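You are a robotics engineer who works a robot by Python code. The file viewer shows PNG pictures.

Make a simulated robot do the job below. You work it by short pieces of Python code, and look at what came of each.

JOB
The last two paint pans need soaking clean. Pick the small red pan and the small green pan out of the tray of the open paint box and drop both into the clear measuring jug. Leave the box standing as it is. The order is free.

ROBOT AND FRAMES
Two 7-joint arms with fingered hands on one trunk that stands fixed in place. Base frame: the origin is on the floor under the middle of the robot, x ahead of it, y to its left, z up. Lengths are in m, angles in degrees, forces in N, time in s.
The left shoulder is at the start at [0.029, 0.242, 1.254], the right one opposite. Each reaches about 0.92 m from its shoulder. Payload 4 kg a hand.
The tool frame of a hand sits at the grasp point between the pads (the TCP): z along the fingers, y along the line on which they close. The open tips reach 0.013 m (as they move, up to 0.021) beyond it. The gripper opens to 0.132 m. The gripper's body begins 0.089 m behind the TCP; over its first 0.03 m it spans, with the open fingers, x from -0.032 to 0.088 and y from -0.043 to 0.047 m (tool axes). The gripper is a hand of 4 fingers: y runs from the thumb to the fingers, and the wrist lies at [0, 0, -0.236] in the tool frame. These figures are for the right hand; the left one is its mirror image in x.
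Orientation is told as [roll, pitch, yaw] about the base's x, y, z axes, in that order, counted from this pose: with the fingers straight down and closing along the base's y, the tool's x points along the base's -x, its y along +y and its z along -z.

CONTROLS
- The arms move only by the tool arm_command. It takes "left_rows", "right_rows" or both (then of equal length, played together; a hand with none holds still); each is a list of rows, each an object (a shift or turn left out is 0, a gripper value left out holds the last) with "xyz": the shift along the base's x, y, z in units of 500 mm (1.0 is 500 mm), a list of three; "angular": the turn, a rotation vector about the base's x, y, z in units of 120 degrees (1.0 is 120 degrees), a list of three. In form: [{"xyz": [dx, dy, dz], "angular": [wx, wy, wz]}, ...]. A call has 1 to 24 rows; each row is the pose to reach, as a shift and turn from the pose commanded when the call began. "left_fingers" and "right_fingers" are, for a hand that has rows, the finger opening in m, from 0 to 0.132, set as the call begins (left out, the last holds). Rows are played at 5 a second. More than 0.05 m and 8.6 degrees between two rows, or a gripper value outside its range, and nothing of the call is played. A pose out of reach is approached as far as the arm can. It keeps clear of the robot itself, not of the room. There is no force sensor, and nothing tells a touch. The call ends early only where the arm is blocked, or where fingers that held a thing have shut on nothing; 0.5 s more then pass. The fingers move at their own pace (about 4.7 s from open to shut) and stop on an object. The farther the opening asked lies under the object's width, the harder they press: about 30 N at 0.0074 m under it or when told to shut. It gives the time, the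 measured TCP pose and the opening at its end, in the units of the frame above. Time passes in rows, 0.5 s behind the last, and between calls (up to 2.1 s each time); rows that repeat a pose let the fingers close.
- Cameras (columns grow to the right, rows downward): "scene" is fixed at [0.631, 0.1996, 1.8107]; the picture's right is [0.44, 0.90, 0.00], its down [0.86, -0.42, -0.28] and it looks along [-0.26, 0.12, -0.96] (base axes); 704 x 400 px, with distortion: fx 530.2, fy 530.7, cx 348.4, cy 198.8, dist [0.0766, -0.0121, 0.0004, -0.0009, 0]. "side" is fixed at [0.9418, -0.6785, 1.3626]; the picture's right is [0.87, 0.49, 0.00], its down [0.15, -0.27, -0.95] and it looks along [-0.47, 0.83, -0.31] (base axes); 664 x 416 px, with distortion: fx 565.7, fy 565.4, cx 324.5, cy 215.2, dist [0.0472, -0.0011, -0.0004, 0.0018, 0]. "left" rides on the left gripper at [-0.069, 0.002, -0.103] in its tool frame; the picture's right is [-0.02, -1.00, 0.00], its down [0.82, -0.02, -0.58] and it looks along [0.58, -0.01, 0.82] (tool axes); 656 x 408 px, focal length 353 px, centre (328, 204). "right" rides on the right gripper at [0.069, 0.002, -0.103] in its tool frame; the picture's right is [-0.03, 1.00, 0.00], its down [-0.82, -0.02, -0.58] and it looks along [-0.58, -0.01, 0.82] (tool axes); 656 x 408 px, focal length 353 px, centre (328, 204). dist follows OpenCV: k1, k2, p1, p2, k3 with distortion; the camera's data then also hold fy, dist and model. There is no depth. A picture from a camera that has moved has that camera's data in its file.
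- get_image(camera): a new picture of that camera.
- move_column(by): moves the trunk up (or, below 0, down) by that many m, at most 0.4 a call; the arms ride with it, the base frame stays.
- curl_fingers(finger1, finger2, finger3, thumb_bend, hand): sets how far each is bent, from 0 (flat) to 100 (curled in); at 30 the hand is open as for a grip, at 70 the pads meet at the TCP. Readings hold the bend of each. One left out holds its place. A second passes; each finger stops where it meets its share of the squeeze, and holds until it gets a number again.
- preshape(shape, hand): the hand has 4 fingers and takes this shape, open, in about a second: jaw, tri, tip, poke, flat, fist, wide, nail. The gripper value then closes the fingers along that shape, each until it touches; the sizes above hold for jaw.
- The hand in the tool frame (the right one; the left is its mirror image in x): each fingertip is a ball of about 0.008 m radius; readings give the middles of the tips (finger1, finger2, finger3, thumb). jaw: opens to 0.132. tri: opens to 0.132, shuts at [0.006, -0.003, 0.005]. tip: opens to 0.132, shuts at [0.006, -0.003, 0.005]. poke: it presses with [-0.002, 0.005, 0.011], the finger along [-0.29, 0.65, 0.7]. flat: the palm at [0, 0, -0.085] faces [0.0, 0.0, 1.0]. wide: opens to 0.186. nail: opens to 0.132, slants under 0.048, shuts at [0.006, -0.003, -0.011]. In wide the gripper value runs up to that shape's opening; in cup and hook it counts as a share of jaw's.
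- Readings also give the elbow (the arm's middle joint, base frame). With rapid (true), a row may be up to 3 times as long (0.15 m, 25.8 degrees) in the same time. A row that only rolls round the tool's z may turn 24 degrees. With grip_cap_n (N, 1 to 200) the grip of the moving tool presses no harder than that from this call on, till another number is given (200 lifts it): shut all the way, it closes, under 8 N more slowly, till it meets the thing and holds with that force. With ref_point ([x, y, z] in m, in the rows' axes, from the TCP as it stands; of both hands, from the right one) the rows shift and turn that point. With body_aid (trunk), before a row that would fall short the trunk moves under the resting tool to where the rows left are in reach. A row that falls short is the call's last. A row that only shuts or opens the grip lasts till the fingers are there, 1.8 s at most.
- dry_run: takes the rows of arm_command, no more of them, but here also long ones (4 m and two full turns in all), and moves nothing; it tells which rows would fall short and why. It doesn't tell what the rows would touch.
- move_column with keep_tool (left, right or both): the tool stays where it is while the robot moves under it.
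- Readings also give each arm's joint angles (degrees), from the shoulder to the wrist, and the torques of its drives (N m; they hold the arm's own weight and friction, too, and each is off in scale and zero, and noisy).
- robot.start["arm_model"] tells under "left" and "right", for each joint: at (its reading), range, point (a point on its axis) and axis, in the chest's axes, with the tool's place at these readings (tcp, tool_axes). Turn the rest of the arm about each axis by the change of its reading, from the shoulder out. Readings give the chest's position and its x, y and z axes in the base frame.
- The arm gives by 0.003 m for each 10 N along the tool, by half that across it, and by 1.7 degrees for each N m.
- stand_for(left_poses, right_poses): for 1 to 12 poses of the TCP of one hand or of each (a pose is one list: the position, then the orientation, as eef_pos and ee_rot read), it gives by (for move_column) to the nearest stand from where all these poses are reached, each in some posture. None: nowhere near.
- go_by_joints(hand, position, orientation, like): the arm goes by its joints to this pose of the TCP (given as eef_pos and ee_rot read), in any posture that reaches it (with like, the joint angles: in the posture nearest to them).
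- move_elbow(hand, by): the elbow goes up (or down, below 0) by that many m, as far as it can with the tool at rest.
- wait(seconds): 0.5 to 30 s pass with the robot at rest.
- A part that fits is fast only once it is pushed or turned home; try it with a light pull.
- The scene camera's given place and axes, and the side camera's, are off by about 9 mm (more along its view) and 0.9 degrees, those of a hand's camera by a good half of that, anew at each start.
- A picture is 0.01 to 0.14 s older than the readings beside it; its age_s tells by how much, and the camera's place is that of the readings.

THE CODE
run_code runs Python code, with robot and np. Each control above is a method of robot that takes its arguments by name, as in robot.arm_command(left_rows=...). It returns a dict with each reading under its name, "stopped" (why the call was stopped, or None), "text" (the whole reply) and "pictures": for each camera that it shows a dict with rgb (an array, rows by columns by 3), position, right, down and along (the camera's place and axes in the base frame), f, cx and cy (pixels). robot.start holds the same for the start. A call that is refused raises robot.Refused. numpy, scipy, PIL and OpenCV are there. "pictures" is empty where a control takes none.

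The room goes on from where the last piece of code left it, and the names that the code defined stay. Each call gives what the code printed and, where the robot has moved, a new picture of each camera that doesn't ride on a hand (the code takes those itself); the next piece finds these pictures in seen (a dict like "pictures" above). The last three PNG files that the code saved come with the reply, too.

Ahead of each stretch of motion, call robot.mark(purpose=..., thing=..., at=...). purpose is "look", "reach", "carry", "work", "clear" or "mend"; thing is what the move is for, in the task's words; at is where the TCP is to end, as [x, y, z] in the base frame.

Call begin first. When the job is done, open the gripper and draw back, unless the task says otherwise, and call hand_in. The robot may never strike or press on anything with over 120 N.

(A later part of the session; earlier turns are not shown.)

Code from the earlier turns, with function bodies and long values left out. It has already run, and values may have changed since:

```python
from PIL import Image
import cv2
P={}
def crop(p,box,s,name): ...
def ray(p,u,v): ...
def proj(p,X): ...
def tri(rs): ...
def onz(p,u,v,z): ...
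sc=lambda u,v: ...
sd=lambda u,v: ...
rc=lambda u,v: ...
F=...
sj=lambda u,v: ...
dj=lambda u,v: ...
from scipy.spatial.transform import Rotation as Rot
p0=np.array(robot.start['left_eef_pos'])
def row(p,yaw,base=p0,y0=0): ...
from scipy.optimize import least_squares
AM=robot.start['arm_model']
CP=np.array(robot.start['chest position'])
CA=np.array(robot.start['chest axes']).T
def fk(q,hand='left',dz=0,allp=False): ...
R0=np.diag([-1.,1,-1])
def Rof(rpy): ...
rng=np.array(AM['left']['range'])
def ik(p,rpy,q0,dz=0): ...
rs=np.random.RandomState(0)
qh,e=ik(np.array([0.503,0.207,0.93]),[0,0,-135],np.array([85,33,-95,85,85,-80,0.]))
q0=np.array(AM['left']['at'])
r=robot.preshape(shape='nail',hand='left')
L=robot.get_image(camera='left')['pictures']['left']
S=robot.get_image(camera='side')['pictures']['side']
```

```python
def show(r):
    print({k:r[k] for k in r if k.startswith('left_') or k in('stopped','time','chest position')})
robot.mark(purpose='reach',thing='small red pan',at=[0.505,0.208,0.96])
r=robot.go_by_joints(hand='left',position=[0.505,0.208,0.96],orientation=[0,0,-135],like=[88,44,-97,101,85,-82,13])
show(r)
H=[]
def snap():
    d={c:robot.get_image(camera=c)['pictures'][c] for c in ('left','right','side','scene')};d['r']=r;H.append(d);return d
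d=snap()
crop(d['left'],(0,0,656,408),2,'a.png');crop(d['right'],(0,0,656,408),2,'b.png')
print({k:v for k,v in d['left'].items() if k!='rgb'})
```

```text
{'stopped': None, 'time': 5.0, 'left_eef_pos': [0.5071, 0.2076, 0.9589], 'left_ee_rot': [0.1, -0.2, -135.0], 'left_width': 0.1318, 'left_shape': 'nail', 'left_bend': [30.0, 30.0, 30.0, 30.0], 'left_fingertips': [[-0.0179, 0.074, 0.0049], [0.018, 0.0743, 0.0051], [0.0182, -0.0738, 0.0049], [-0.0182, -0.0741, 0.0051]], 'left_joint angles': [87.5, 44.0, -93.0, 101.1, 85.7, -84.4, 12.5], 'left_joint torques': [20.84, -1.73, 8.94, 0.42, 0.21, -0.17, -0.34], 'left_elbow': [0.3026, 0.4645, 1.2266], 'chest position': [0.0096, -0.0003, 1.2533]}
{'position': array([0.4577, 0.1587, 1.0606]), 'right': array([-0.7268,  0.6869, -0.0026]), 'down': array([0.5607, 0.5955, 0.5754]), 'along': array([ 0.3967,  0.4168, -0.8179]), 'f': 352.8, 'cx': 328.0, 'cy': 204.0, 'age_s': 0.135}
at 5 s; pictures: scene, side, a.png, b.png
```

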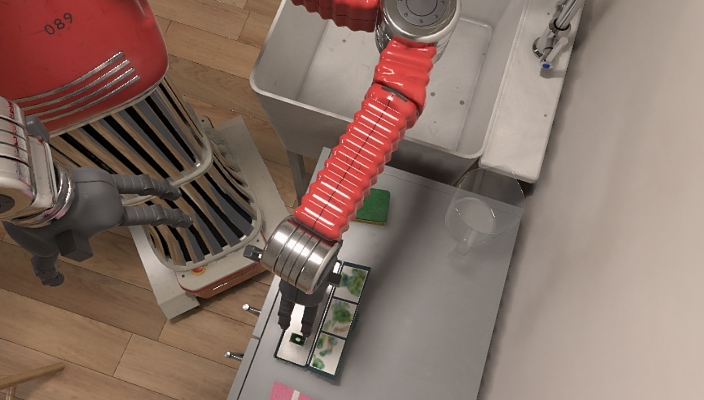

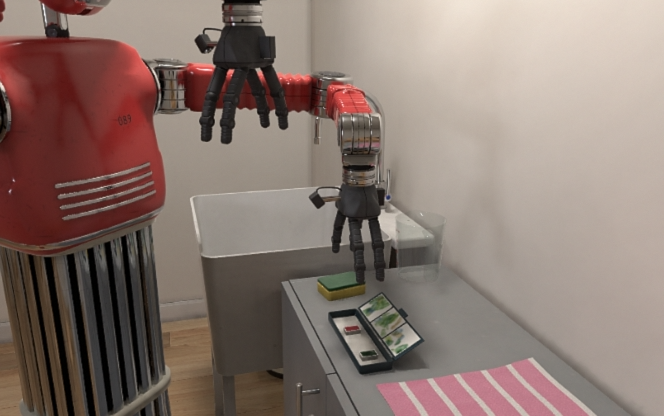

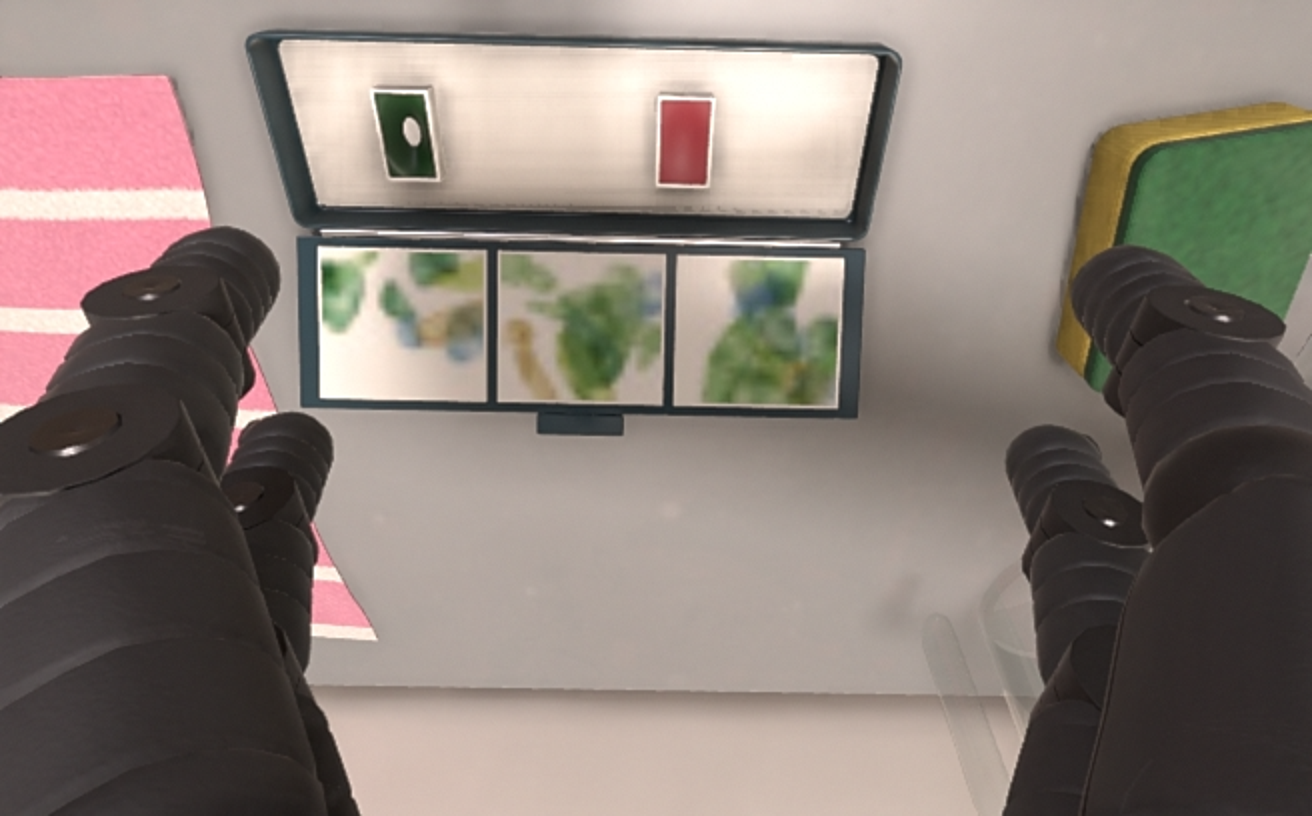

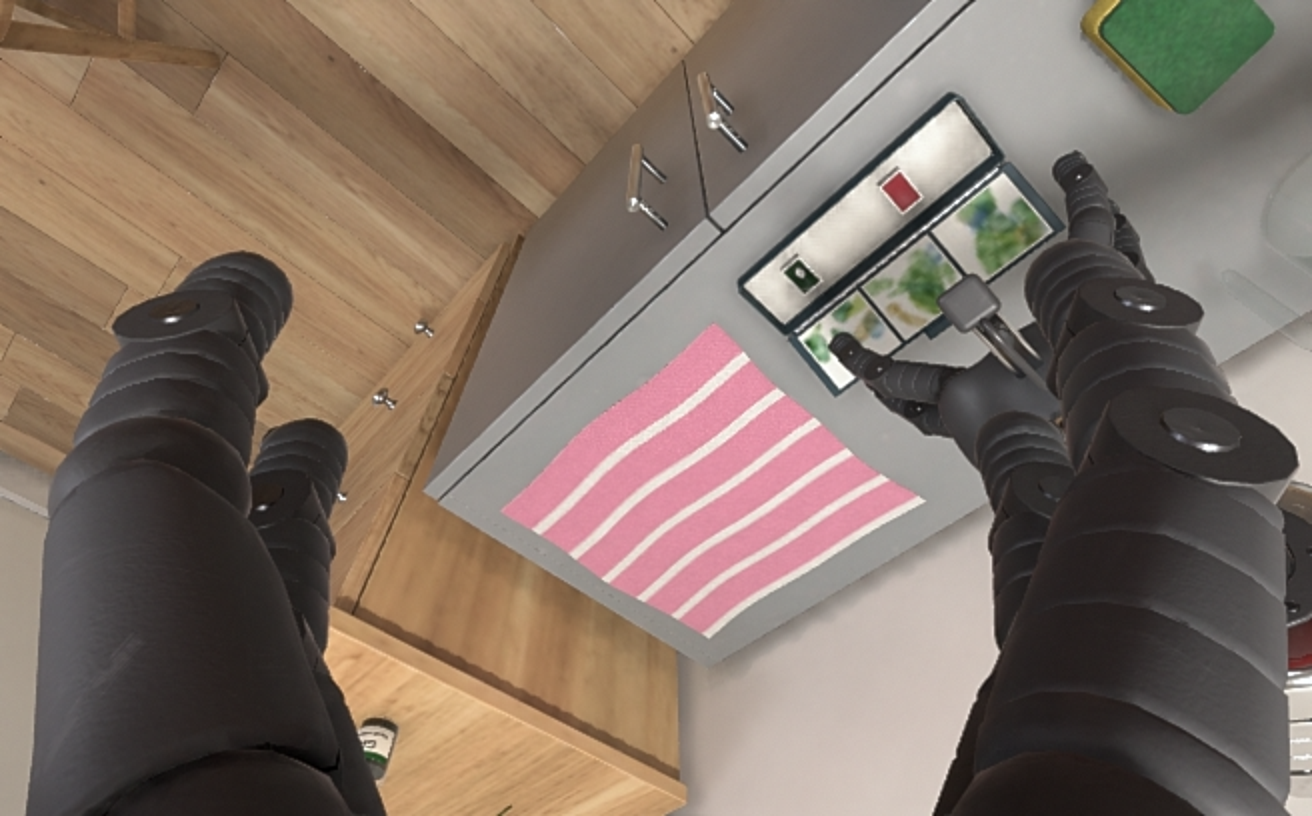

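```python
def tips(r):
    R=Rof(r['left_ee_rot']);return np.array(r['left_eef_pos'])+np.array(r['left_fingertips'])@R.T
def overlay(p,pts,box,s,name,rad=0.008):
    im=np.array(Image.fromarray(p['rgb']).crop(box).resize(((box[2]-box[0])*s,(box[3]-box[1])*s),Image.BICUBIC))
    for X in pts:
        dd=X-p['position'];D=np.linalg.norm(dd);dd/=D;a=np.cross(dd,[0.3,0.5,0.1]);a/=np.linalg.norm(a);b=np.cross(dd,a)
        c=[X+rad/np.sqrt(1-(rad/D)**2)*(a*np.cos(t)+b*np.sin(t)) for t in np.linspace(0,6.283,30)]
        uv=(proj(p,c)-box[:2]+.5)*s-.5
        cv2.polylines(im,[uv.round().astype(np.int32)],True,(0,255,0),1)
    Image.fromarray(im).save(name)
L=d['left']
for k,uv,f in [('red',(684.5,141),'red'),('green',(405.5,135),'green'),('lid_f',(858,418),'lid_f'),('lid_n',(301,407),'lid_n')]:
    a,b,c=F[f]
    rl=ray(L,*rc(*uv));rr=ray(P['right'],*rc(*c));rsd=ray(P['side'],*sd(*b))
    print(k,tri([rl,rr]),tri([rl,rsd]))
for nm,c in [('red',[(657,94),(716,96),(710,188),(654,186)]),('green',[(370,89),(430,90),(441,181),(385,180)]),('floor',[(278,40),(879,55),(850,219),(316,205)])]:
    Q=np.array([onz(L,*rc(*uv),0.812 if nm!='floor' else 0.803) for uv in c]);E=np.roll(Q,-1,0)-Q
    print(nm,Q.mean(0),np.linalg.norm(E,axis=1),np.degrees(np.arctan2(E[:,1],E[:,0])))
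overlay(L,tips(r),(0,0,656,408),2,'a.png')
overlay(d['side'],tips(r),(300,170,430,380),5,'b.png')
overlay(d['right'],tips(r),(360,30,620,240),4,'c.png')
```

```text
red (array([0.4953, 0.2066, 0.8211]), [0.0031, 0.0031]) (array([0.4964, 0.2123, 0.8098]), [0.0013, 0.0013])
green (array([0.5698, 0.1437, 0.7983]), [0.0016, 0.0016]) (array([0.564 , 0.1452, 0.8102]), [0.001, 0.001])
lid_f (array([0.4995, 0.2895, 0.8911]), [0.001, 0.001]) (array([0.5105, 0.3246, 0.8448]), [0.0007, 0.0007])
lid_n (array([0.6705, 0.1774, 0.8309]), [0.0011, 0.0011]) (array([0.6574, 0.177 , 0.8463]), [0.0001, 0.0001])
red [0.4954 0.2114 0.812 ] [0.0194 0.0303 0.0198 0.0302] [ 134.8387   45.3939  -45.383  -135.3612]
green [0.5625 0.1453 0.812 ] [0.0196 0.0297 0.0196 0.0297] [ 135.7572   43.5033  -44.359  -136.5788]
floor [0.5211 0.1868 0.803 ] [0.1971 0.0556 0.1992 0.0549] [ 135.3507   45.8112  -44.8678 -136.3062]
at 5 s; pictures: a.png, b.png, c.png
```

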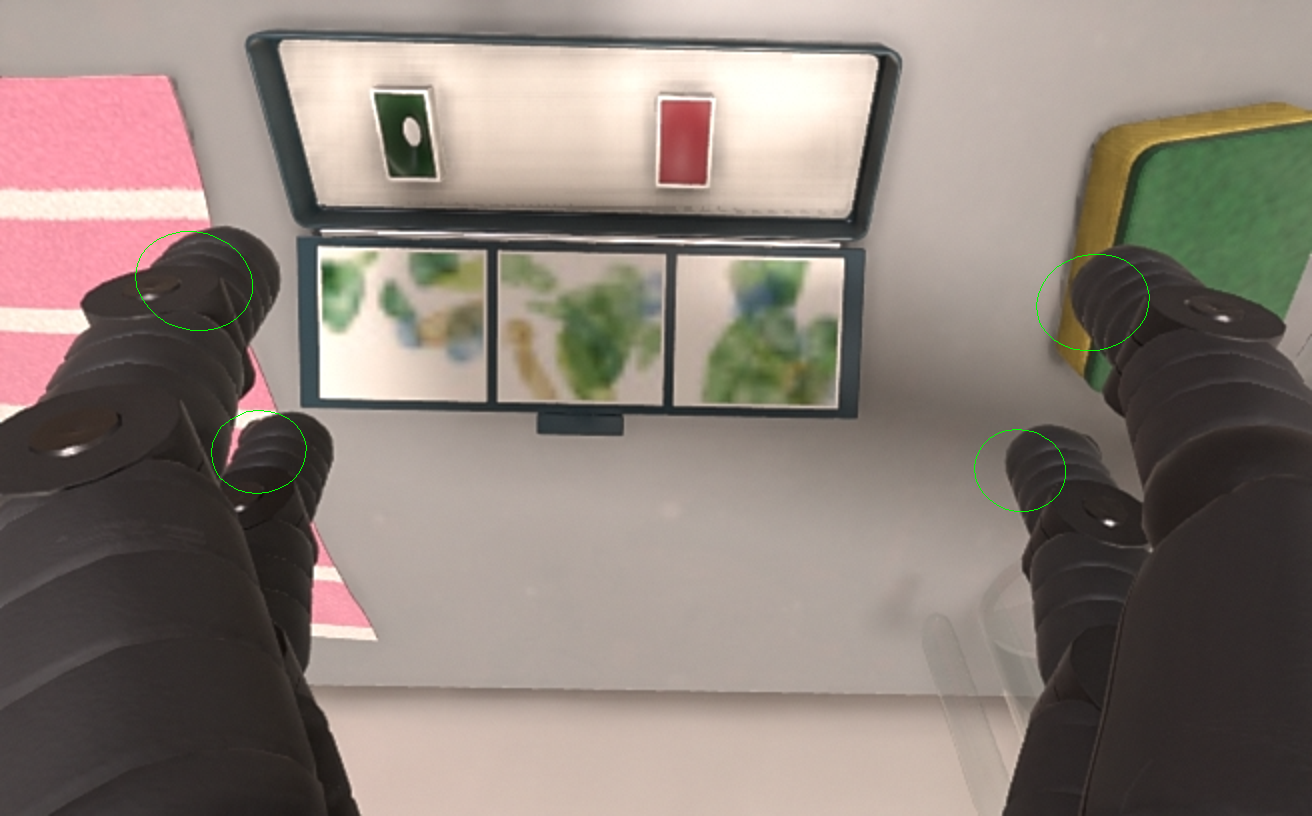

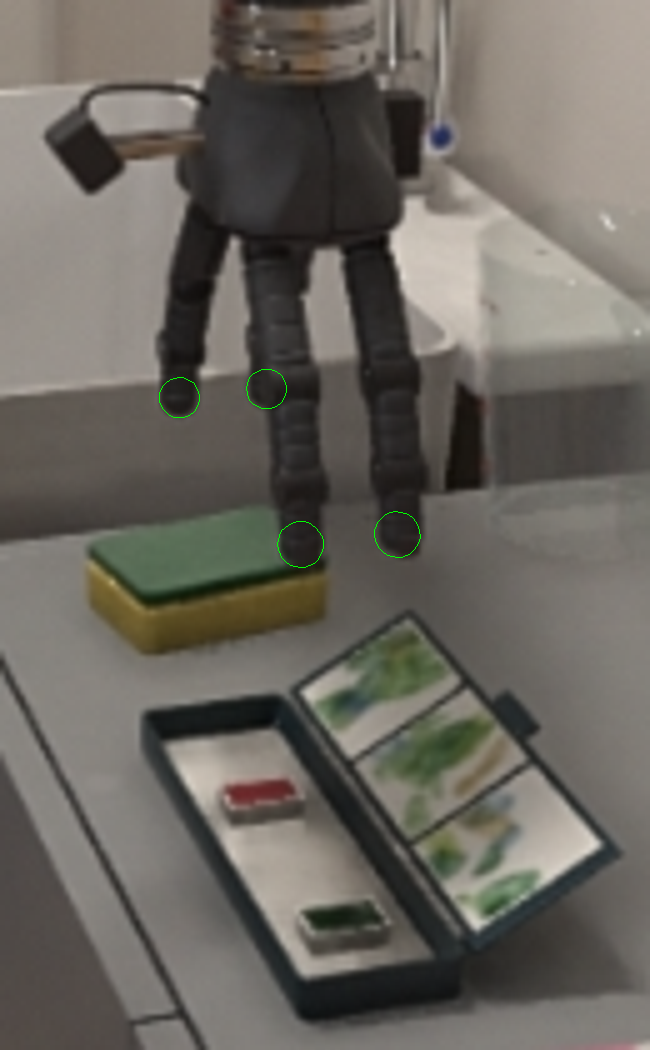

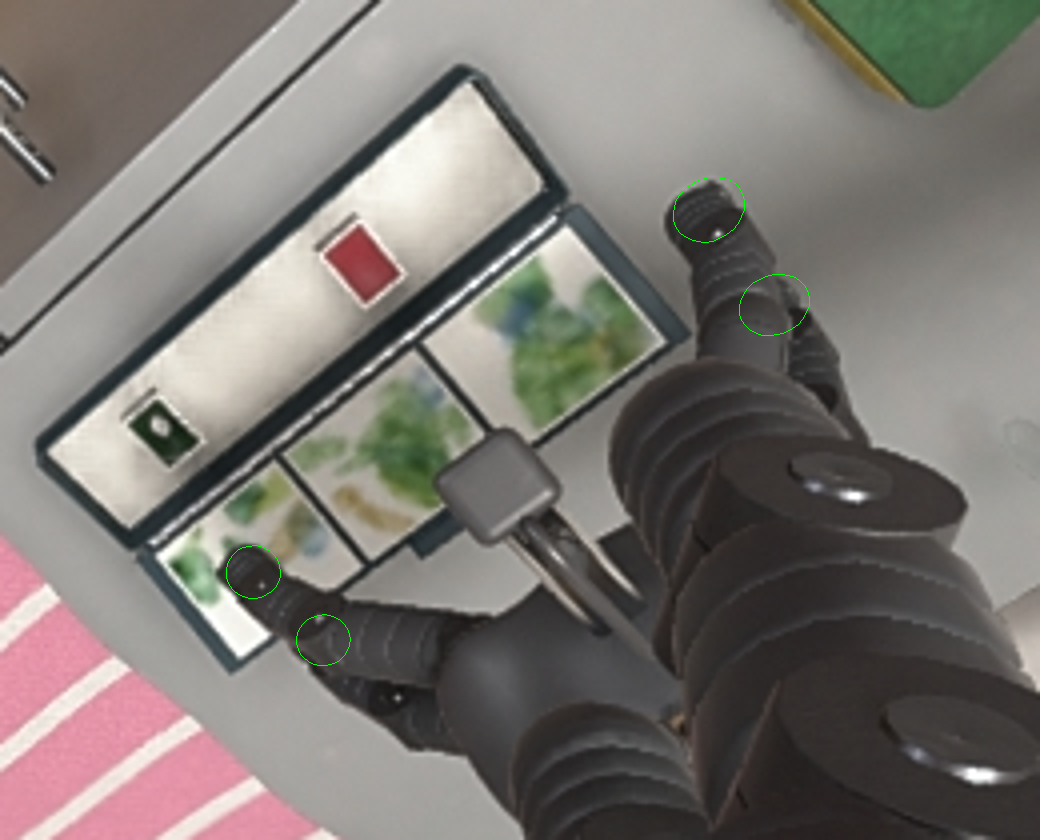

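```python
cmd=np.array([0.505,0.208,0.96])
def play(pts,**kw):
    global cmd,r
    rows=[{'xyz':[float(x) for x in (np.array(p)-cmd)/0.5]} for p in pts]
    r=robot.arm_command(left_rows=rows,**kw);cmd=np.array(pts[-1],float);show(r);print('cmd',cmd);return r
def line(a,b,n):
    s=np.linspace(0,1,n+1)[1:];s=s*s*(3-2*s);return [np.array(a)+(np.array(b)-a)*t for t in s]
tgt=[0.505,0.213,0.875]
robot.mark(purpose='reach',thing='small red pan',at=tgt)
play(line(cmd,tgt,16),left_fingers=0.030)
d=snap()
overlay(d['left'],tips(r),(0,0,656,408),2,'a.png')
overlay(d['side'],tips(r),(300,210,430,380),6,'b.png')
overlay(d['right'],tips(r),(360,30,620,240),4,'c.png')
```

```text
{'stopped': None, 'time': 9.1, 'left_eef_pos': [0.5063, 0.2124, 0.8741], 'left_ee_rot': [0.1, -0.2, -135.0], 'left_width': 0.0302, 'left_shape': 'nail', 'left_bend': [66.0, 66.0, 66.0, 51.0], 'left_fingertips': [[-0.0184, 0.0228, -0.0113], [0.0172, 0.0227, -0.0109], [0.018, -0.0233, -0.011], [-0.0172, -0.0226, -0.0108]], 'left_joint angles': [79.4, 42.8, -95.2, 97.1, 79.0, -77.4, 11.0], 'left_joint torques': [21.49, 0.44, 8.52, 1.47, 0.25, -0.14, -0.33], 'left_elbow': [0.3011, 0.4592, 1.1885], 'chest position': [0.0096, -0.0003, 1.2533]}
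cmd [0.505 0.213 0.875]
at 9 s; pictures: scene, side, a.png, b.png, c.png
```

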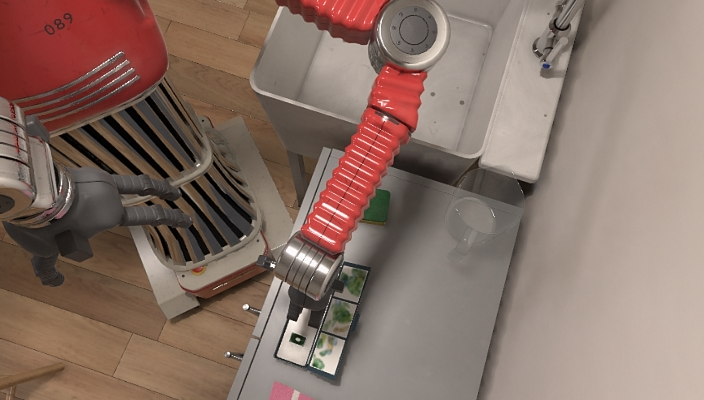

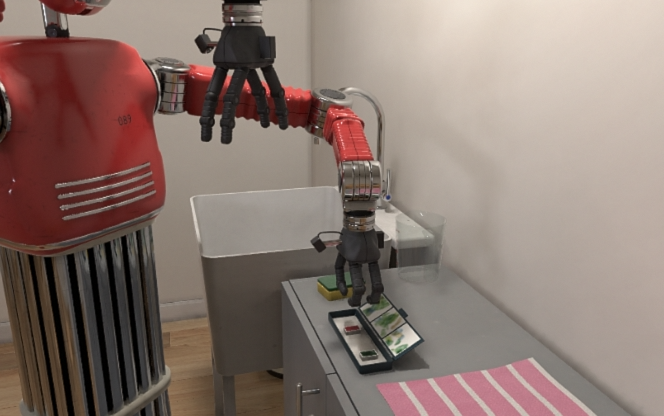

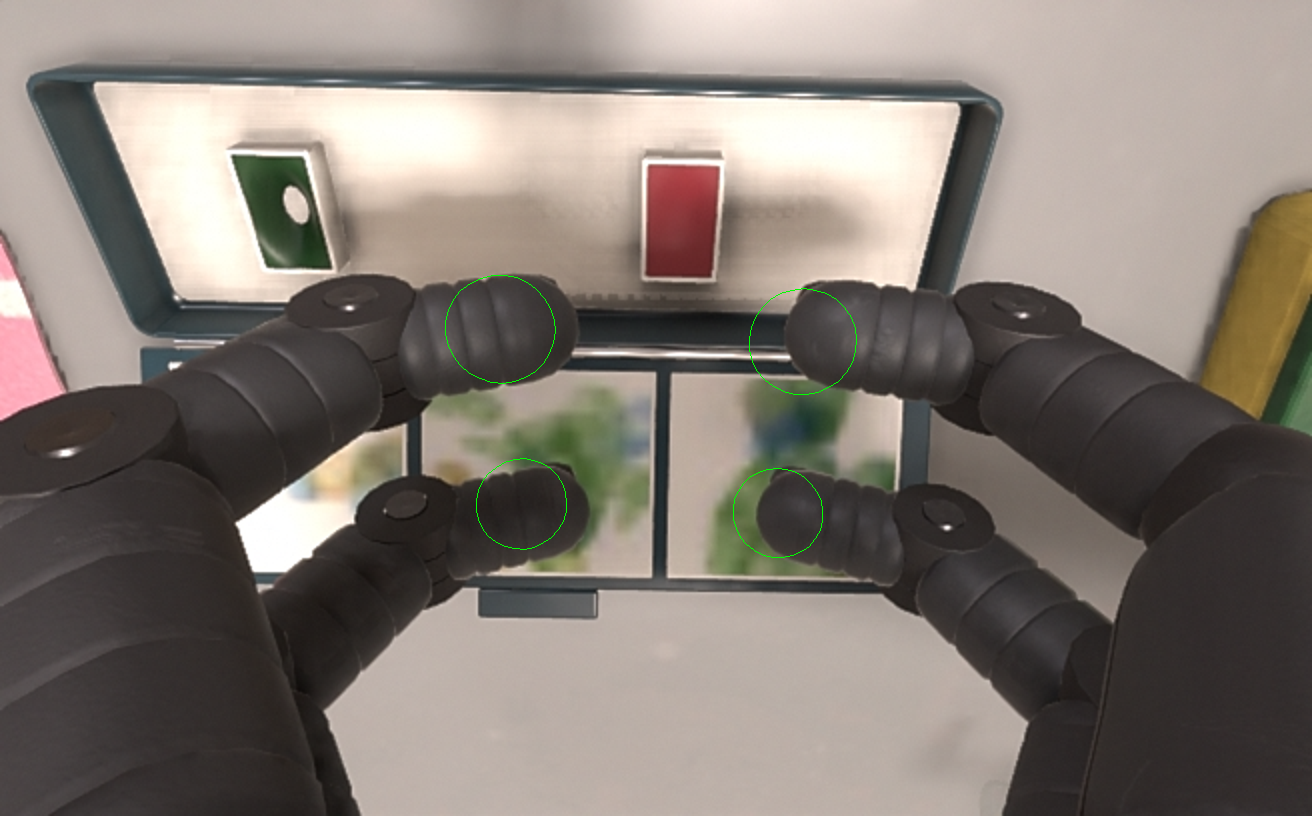

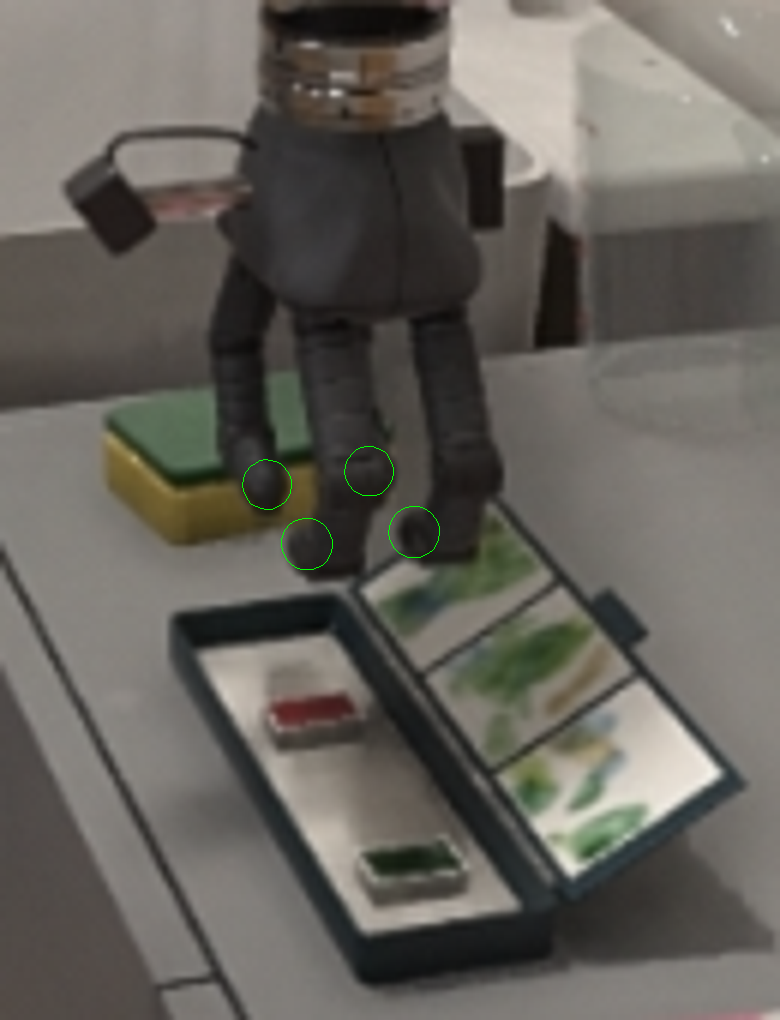

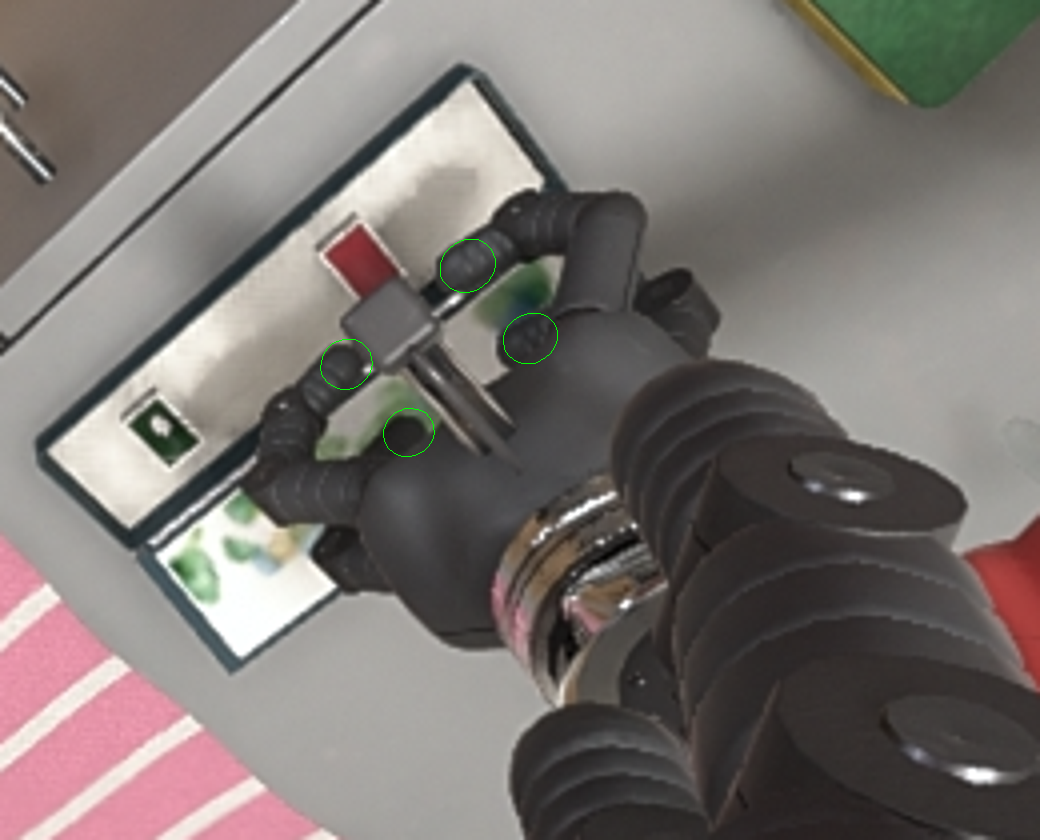

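```python
crop(H[1]['left'],(130,120,330,320),6,'a.png')
crop(H[1]['left'],(360,120,560,320),6,'b.png')
crop(H[1]['side'],(325,265,400,345),14,'c.png')
for n in ('a.png','b.png'):
    a=np.array(Image.open(n)).astype(float)/255;Image.fromarray((a**0.55*255).astype(np.uint8)).save(n)
```

```text
at 9 s; pictures: c.png, a.png, b.png
```

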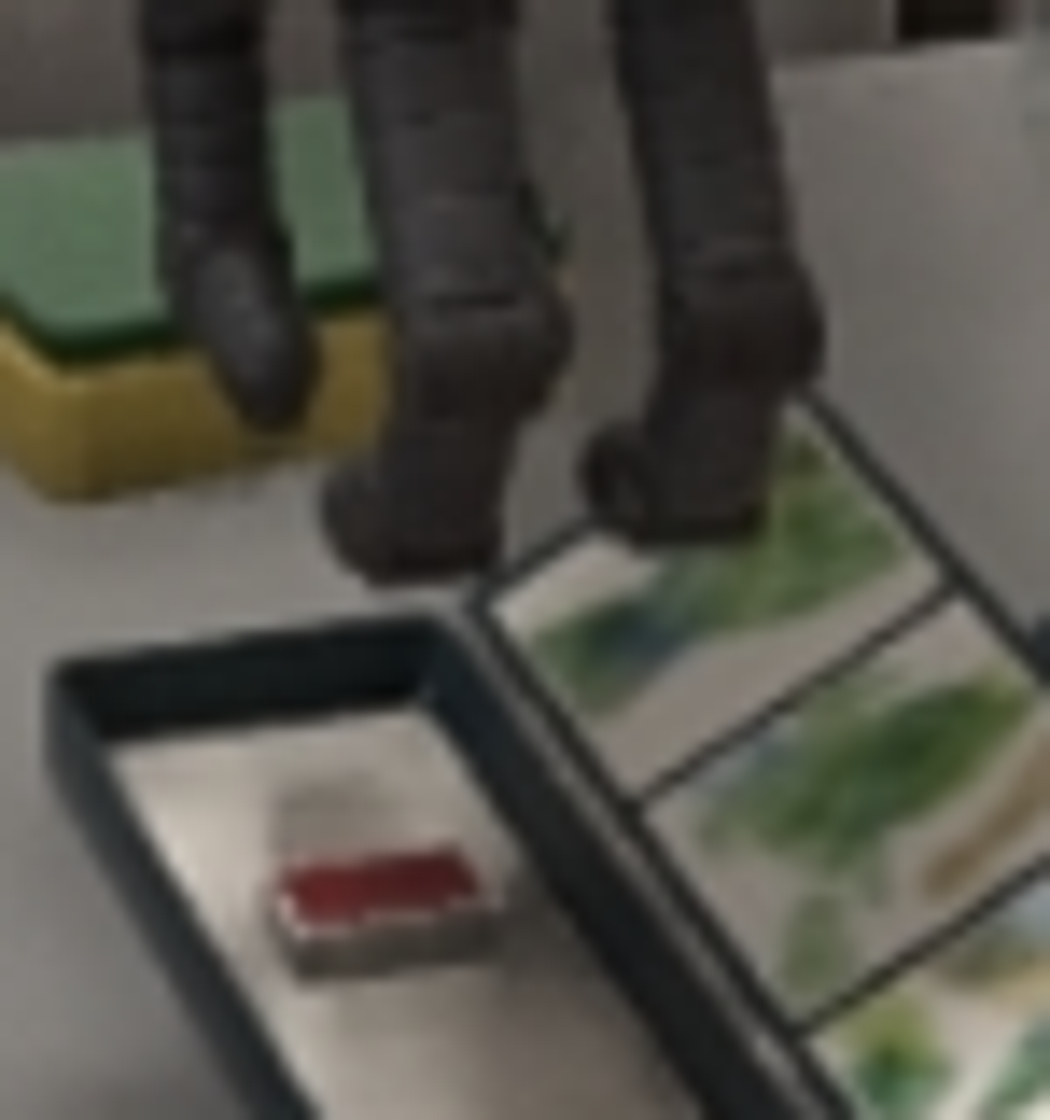

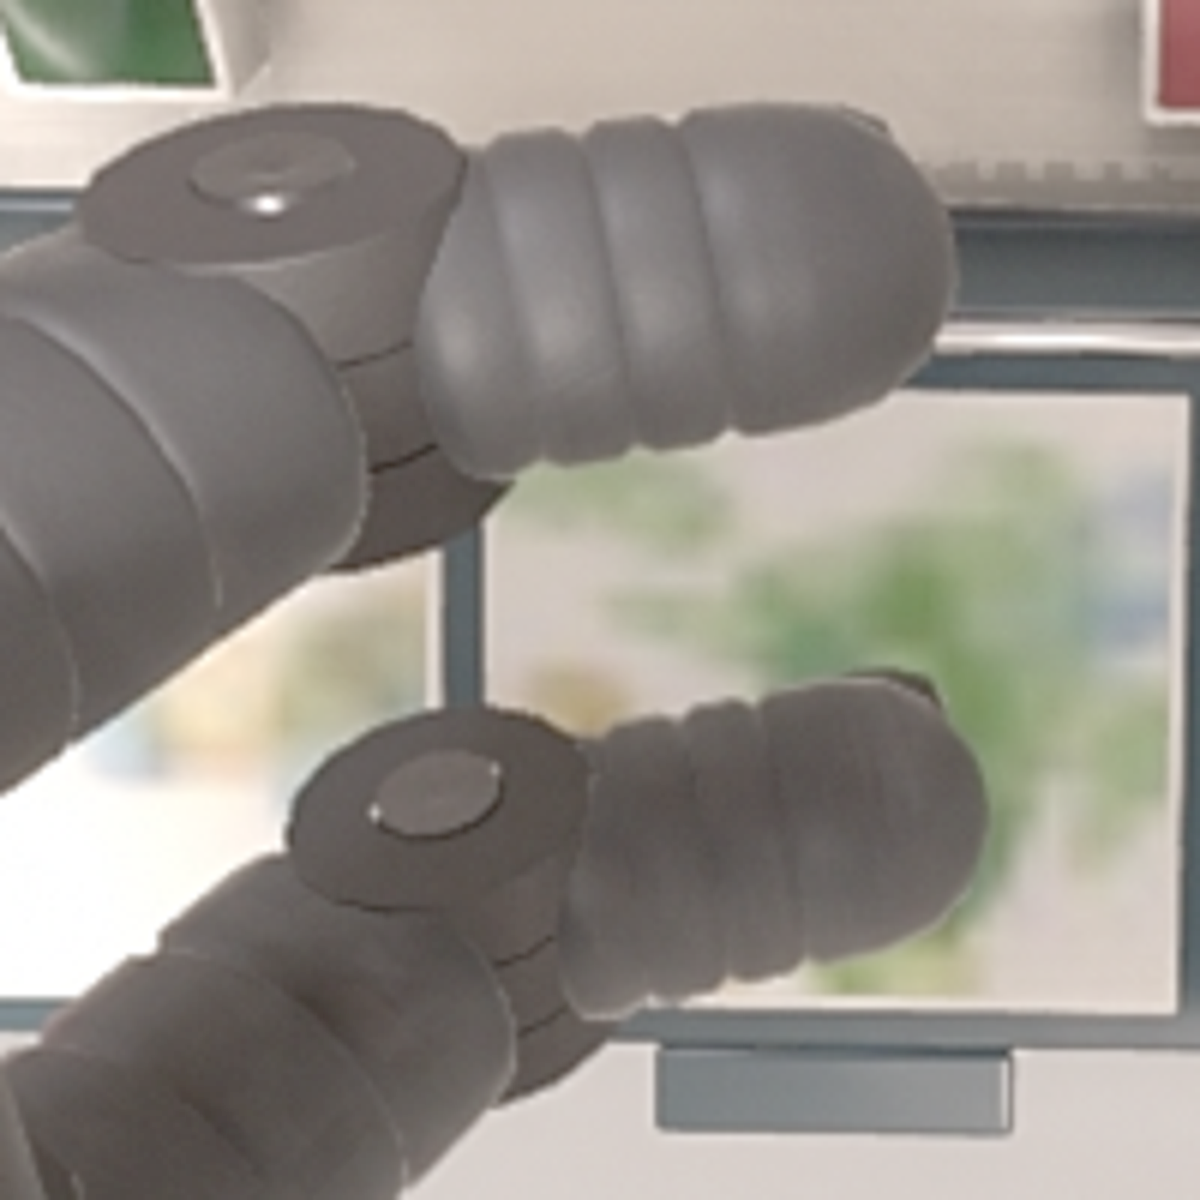

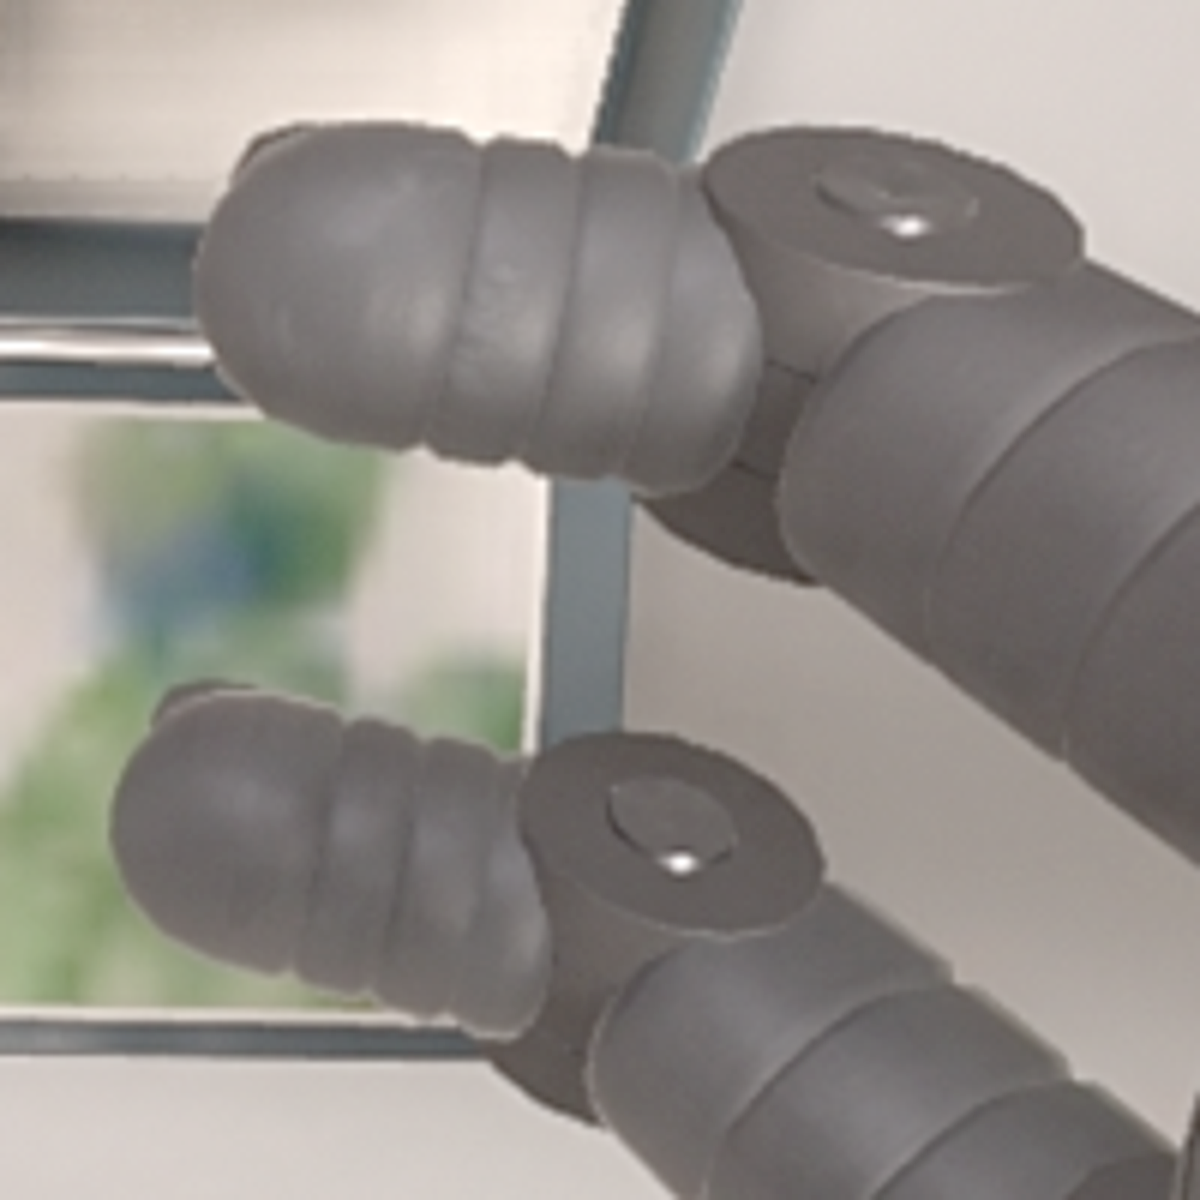

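```python
crop(H[1]['left'],(5,20,195,190),6,'a.png')
crop(H[1]['left'],(310,25,510,195),6,'b.png')
crop(H[0]['left'],(115,5,460,135),5,'c.png')
```

```text
at 9 s; pictures: a.png, b.png, c.png
```

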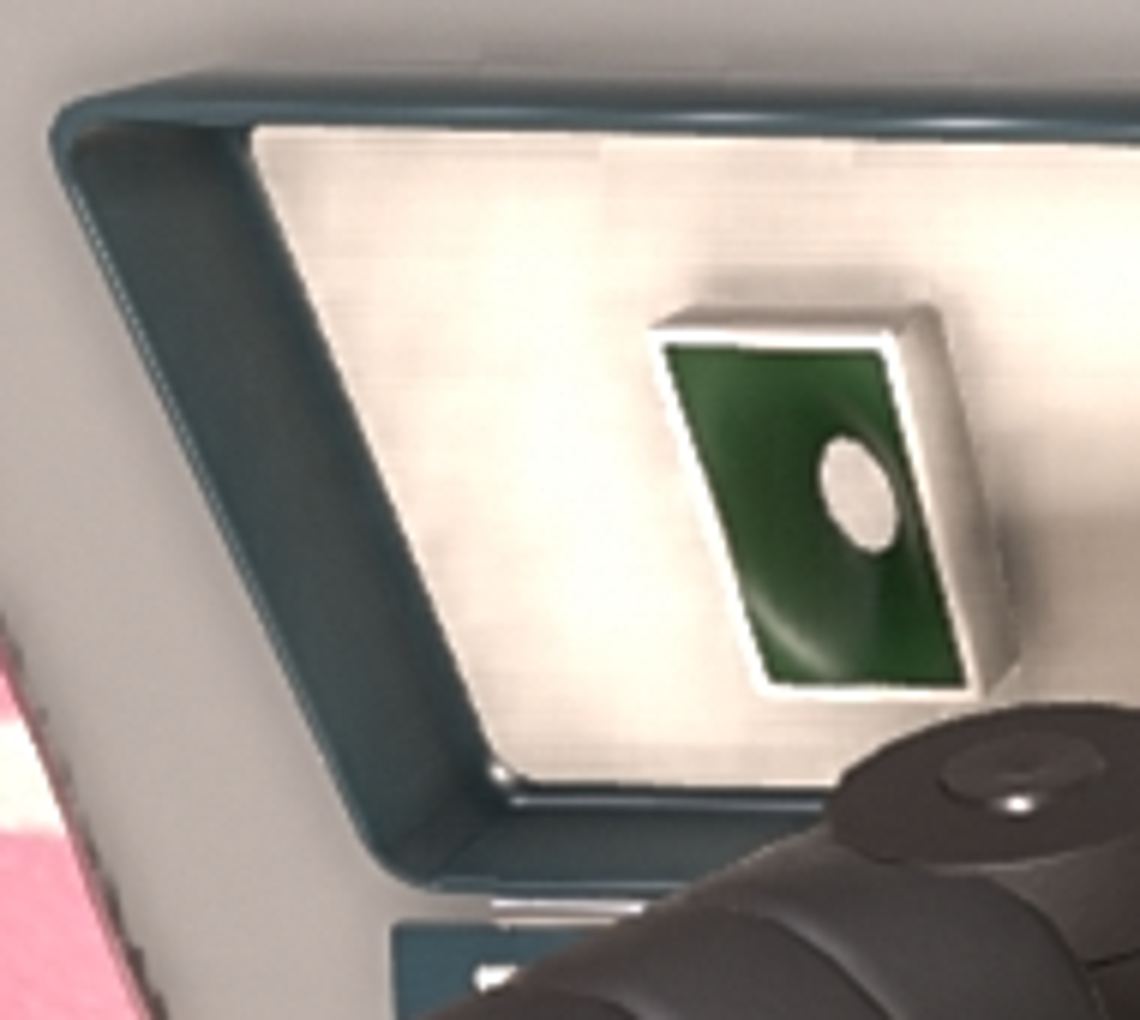

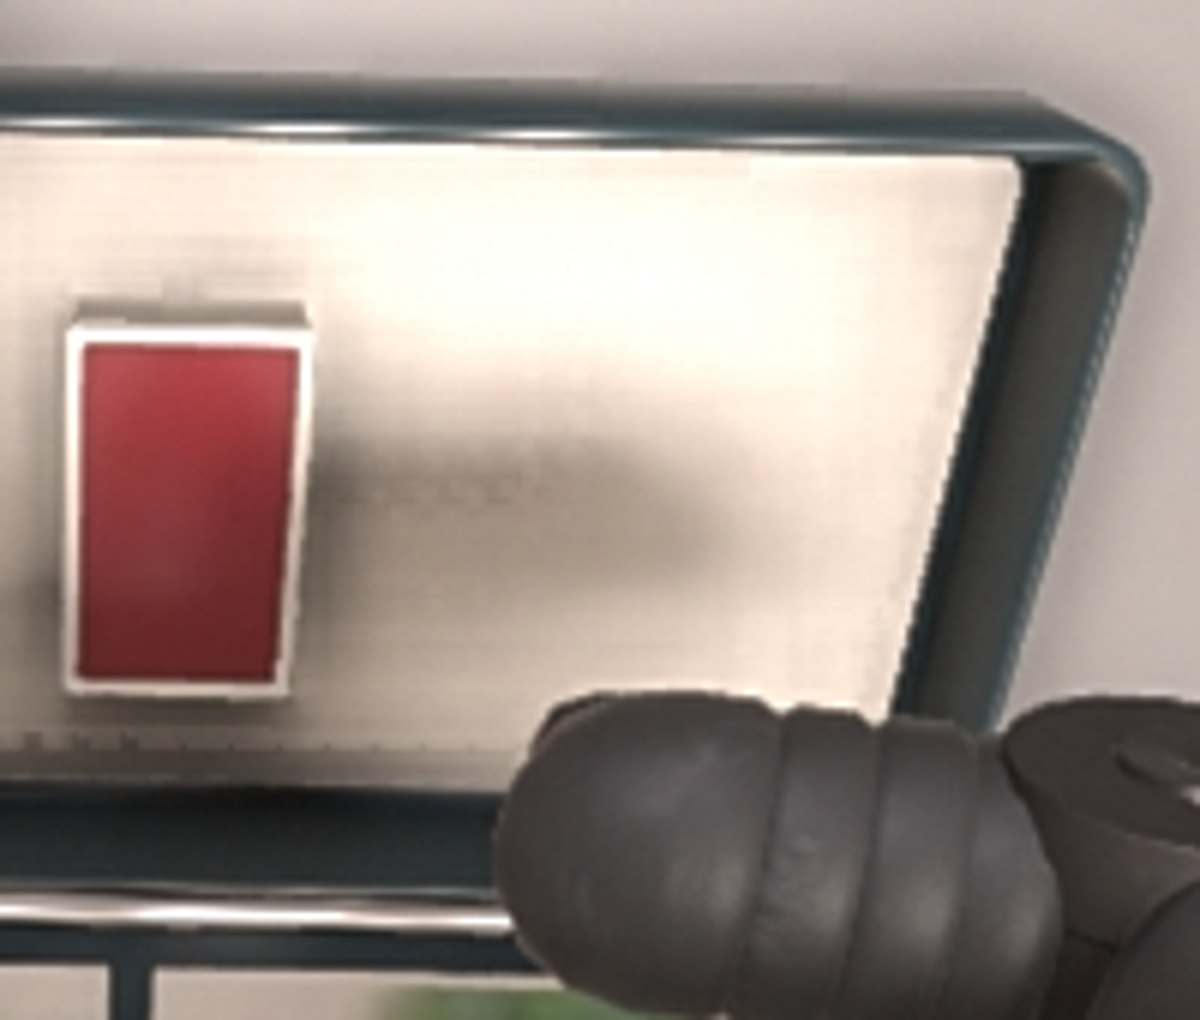

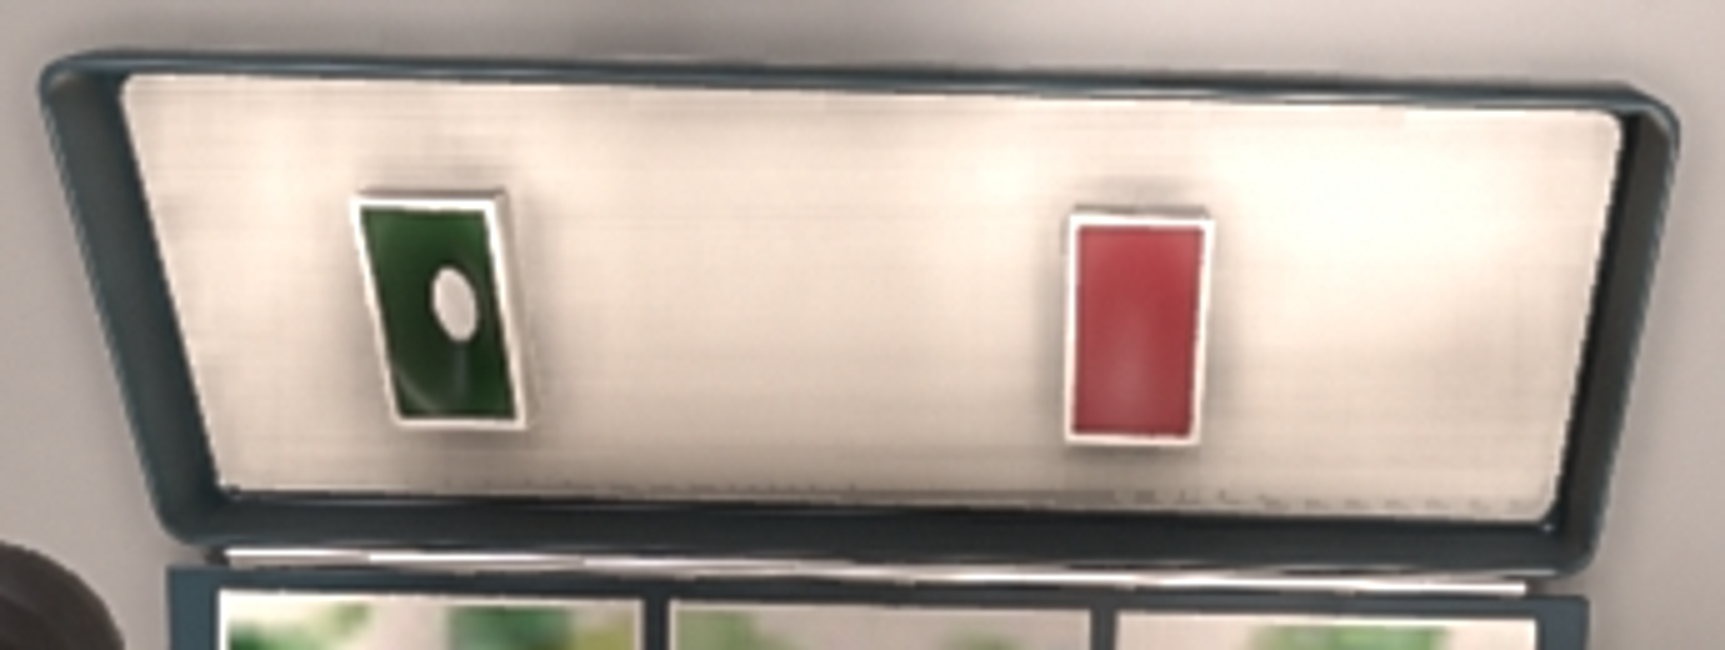

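```python
def cv(o,s): return lambda uv:(o[0]+(uv[0]+.5)/s-.5,o[1]+(uv[1]+.5)/s-.5)
fa,fb,f2=cv((130,120),6),cv((360,120),6),cv((0,0),2)
sil=[((-.018,.023,-.011),[fa(u) for u in [(780,102),(925,180),(957,275),(935,345),(880,398)]]),
((.018,.023,-.011),[fa(u) for u in [(860,680),(965,750),(989,820),(970,890),(920,932)]]),
((-.018,-.023,-.011),[fb(u) for u in [(370,122),(225,195),(196,275),(215,362),(280,420)]]),
((.018,-.023,-.011),[fb(u) for u in [(250,695),(135,750),(110,825),(130,895),(190,945)]]),
((-.018,.074,.005),[f2(u) for u in [(225,227),(262,240),(279,280),(268,318)]]),
((.018,.074,.005),[f2(u) for u in [(300,412),(325,425),(333,452),(328,478)]]),
((-.018,-.074,.005),[f2(u) for u in [(1130,245),(1090,259),(1072,298),(1083,335)]]),
((.018,-.074,.005),[f2(u) for u in [(1045,425),(1015,438),(1005,467),(1012,497)]])]
# nominal camera in tool frame
def nominal(d):
    R=Rof(d['r']['left_ee_rot']);p=np.array(d['r']['left_eef_pos']);L=d['left']
    return R.T@(L['position']-p),R.T@np.array([L['right'],L['down'],L['along']]).T
for d in H: print(*nominal(d))
tn=np.mean([nominal(d)[0] for d in H],0);Rn=Rot.from_matrix([nominal(d)[1] for d in H]).mean().as_matrix()
def corr(p,x):
    Rc=np.array([p['right'],p['down'],p['along']]).T
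    q=dict(p);q['position']=p['position']+Rc@x[:3];R2=Rc@Rot.from_rotvec(x[3:6]).as_matrix()
    q['right'],q['down'],q['along']=R2.T;return q
TC={'position':tn,'right':Rn[:,0],'down':Rn[:,1],'along':Rn[:,2],'f':352.8,'cx':328.,'cy':204.}
ga,gb,gc=cv((5,20),6),cv((310,25),6),cv((115,5),5)
obs={'red':[[gc(u) for u in [(1068,214),(1216,218),(1198,446),(1063,443)]],[gb(u) for u in [(67,326),(314,330),(288,697),(64,692)]]],
'green':[[gc(u) for u in [(349,198),(497,200),(526,430),(392,427)]],[ga(u) for u in [(647,329),(892,334),(980,700),(757,696)]]]}
def rect(c,yaw,l,w):
    u=np.array([np.cos(yaw),np.sin(yaw),0]);v=np.array([-u[1],u[0],0])
    return np.array([c-u*l/2-v*w/2,c-u*l/2+v*w/2,c+u*l/2+v*w/2,c+u*l/2-v*w/2])
def res(x):
    e=list(x[:3]/0.004)+list(x[3:6]/np.radians(0.45));T=corr(TC,x)
    for c,uvs in sil:
        for uv in uvs:
            o,dd=ray(T,*uv);e.append((np.linalg.norm(np.cross(np.array(c)-o,dd))-x[6])/0.0003)
    z,l,w=x[7:10]
    for k,i in (('red',10),('green',13)):
        Q=rect(np.array([x[i],x[i+1],z]),x[i+2],l,w)
        for j in (0,1):
            e+=list(((proj(corr(H[j]['left'],x),Q+(x[16:19] if j==0 else 0))-obs[k][j])/0.4).ravel())
    e+=list(x[16:19]/0.0005)
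    return np.array(e)
s=least_squares(res,np.r_[np.zeros(6),.008,.812,.03,.019,.499,.208,.785,.566,.141,.785,0,0,0],x_scale=1e-3);X=s.x
print('cam',X[:3],np.degrees(X[3:6]),'r',X[6],'z,l,w',X[7:10],'red',X[10:12],np.degrees(X[12]),'green',X[13:15],np.degrees(X[15]),X[16:],'rms',np.sqrt(np.mean(s.fun**2)))
U=np.array([1,1,0])/2**.5;V=np.array([-1,1,0])/2**.5
red=np.r_[X[10:12],X[7]];green=np.r_[X[13:15],X[7]]
L1=corr(H[1]['left'],X);L0=corr(H[0]['left'],X)
uvz=lambda p:np.array([(p-red)@U,(p-red)@V,p[2]])
print('green',uvz(green))
for z in (0.800,0.804,0.808,0.812,0.816,0.82,0.824):
    print(z,'gr bot',uvz(onz(L1,*ga((975,470)),z))[1].round(4),'end floor',uvz(onz(L1,*ga((375,460)),z))[1].round(4),'end wall foot',uvz(onz(L1,*ga((352,460)),z))[1].round(4),'end rim in',uvz(onz(L1,*ga((205,460)),z))[1].round(4),
      'front rim in',uvz(onz(L1,*gb((200,136)),z))[0].round(4),'back floor',uvz(onz(L1,*gb((200,786)),z))[0].round(4),'back rim in',uvz(onz(L1,*ga((600,882)),z))[0].round(4),'front foot out',uvz(onz(L1,*gb((200,72)),z))[0].round(4))
```

```text
[-0.0699 -0.0002 -0.1015] [[-0.0282  0.8155  0.5781]
 [-0.9996 -0.0236 -0.0156]
 [ 0.001  -0.5783  0.8159]]
[-0.0702  0.0009 -0.1043] [[-0.0274  0.8161  0.5772]
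 [-0.9996 -0.0225 -0.0157]
 [ 0.0002 -0.5774  0.8165]]
cam [-0.0043  0.0022  0.0018] [ 0.9875 -0.2694  0.2233] r 0.008001979132896141 z,l,w [0.8199 0.0287 0.0181] red [0.4974 0.2053] 44.98202465377498 green [0.5617 0.141 ] 44.63329907650953 [-0.0004  0.      0.    ] rms 1.0939494432595007
green [ 0.     -0.091   0.8199]
0.8 gr bot -0.0874 end floor -0.138 end wall foot -0.1399 end rim in -0.1524 front rim in -0.0238 back floor 0.0323 back rim in 0.0424 front foot out -0.0284
0.804 gr bot -0.0855 end floor -0.135 end wall foot -0.1369 end rim in -0.1491 front rim in -0.0245 back floor 0.0303 back rim in 0.0402 front foot out -0.029
0.808 gr bot -0.0837 end floor -0.1321 end wall foot -0.1339 end rim in -0.1458 front rim in -0.0253 back floor 0.0284 back rim in 0.038 front foot out -0.0296
0.812 gr bot -0.0819 end floor -0.1291 end wall foot -0.1309 end rim in -0.1425 front rim in -0.026 back floor 0.0264 back rim in 0.0358 front foot out -0.0302
0.816 gr bot -0.0801 end floor -0.1261 end wall foot -0.1279 end rim in -0.1393 front rim in -0.0267 back floor 0.0244 back rim in 0.0336 front foot out -0.0308
0.82 gr bot -0.0783 end floor -0.1232 end wall foot -0.1249 end rim in -0.136 front rim in -0.0274 back floor 0.0225 back rim in 0.0314 front foot out -0.0315
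0.824 gr bot -0.0764 end floor -0.1202 end wall foot -0.1219 end rim in -0.1327 front rim in -0.0281 back floor 0.0205 back rim in 0.0292 front foot out -0.0321
at 9 s; pictures: none, as the robot has not moved
```

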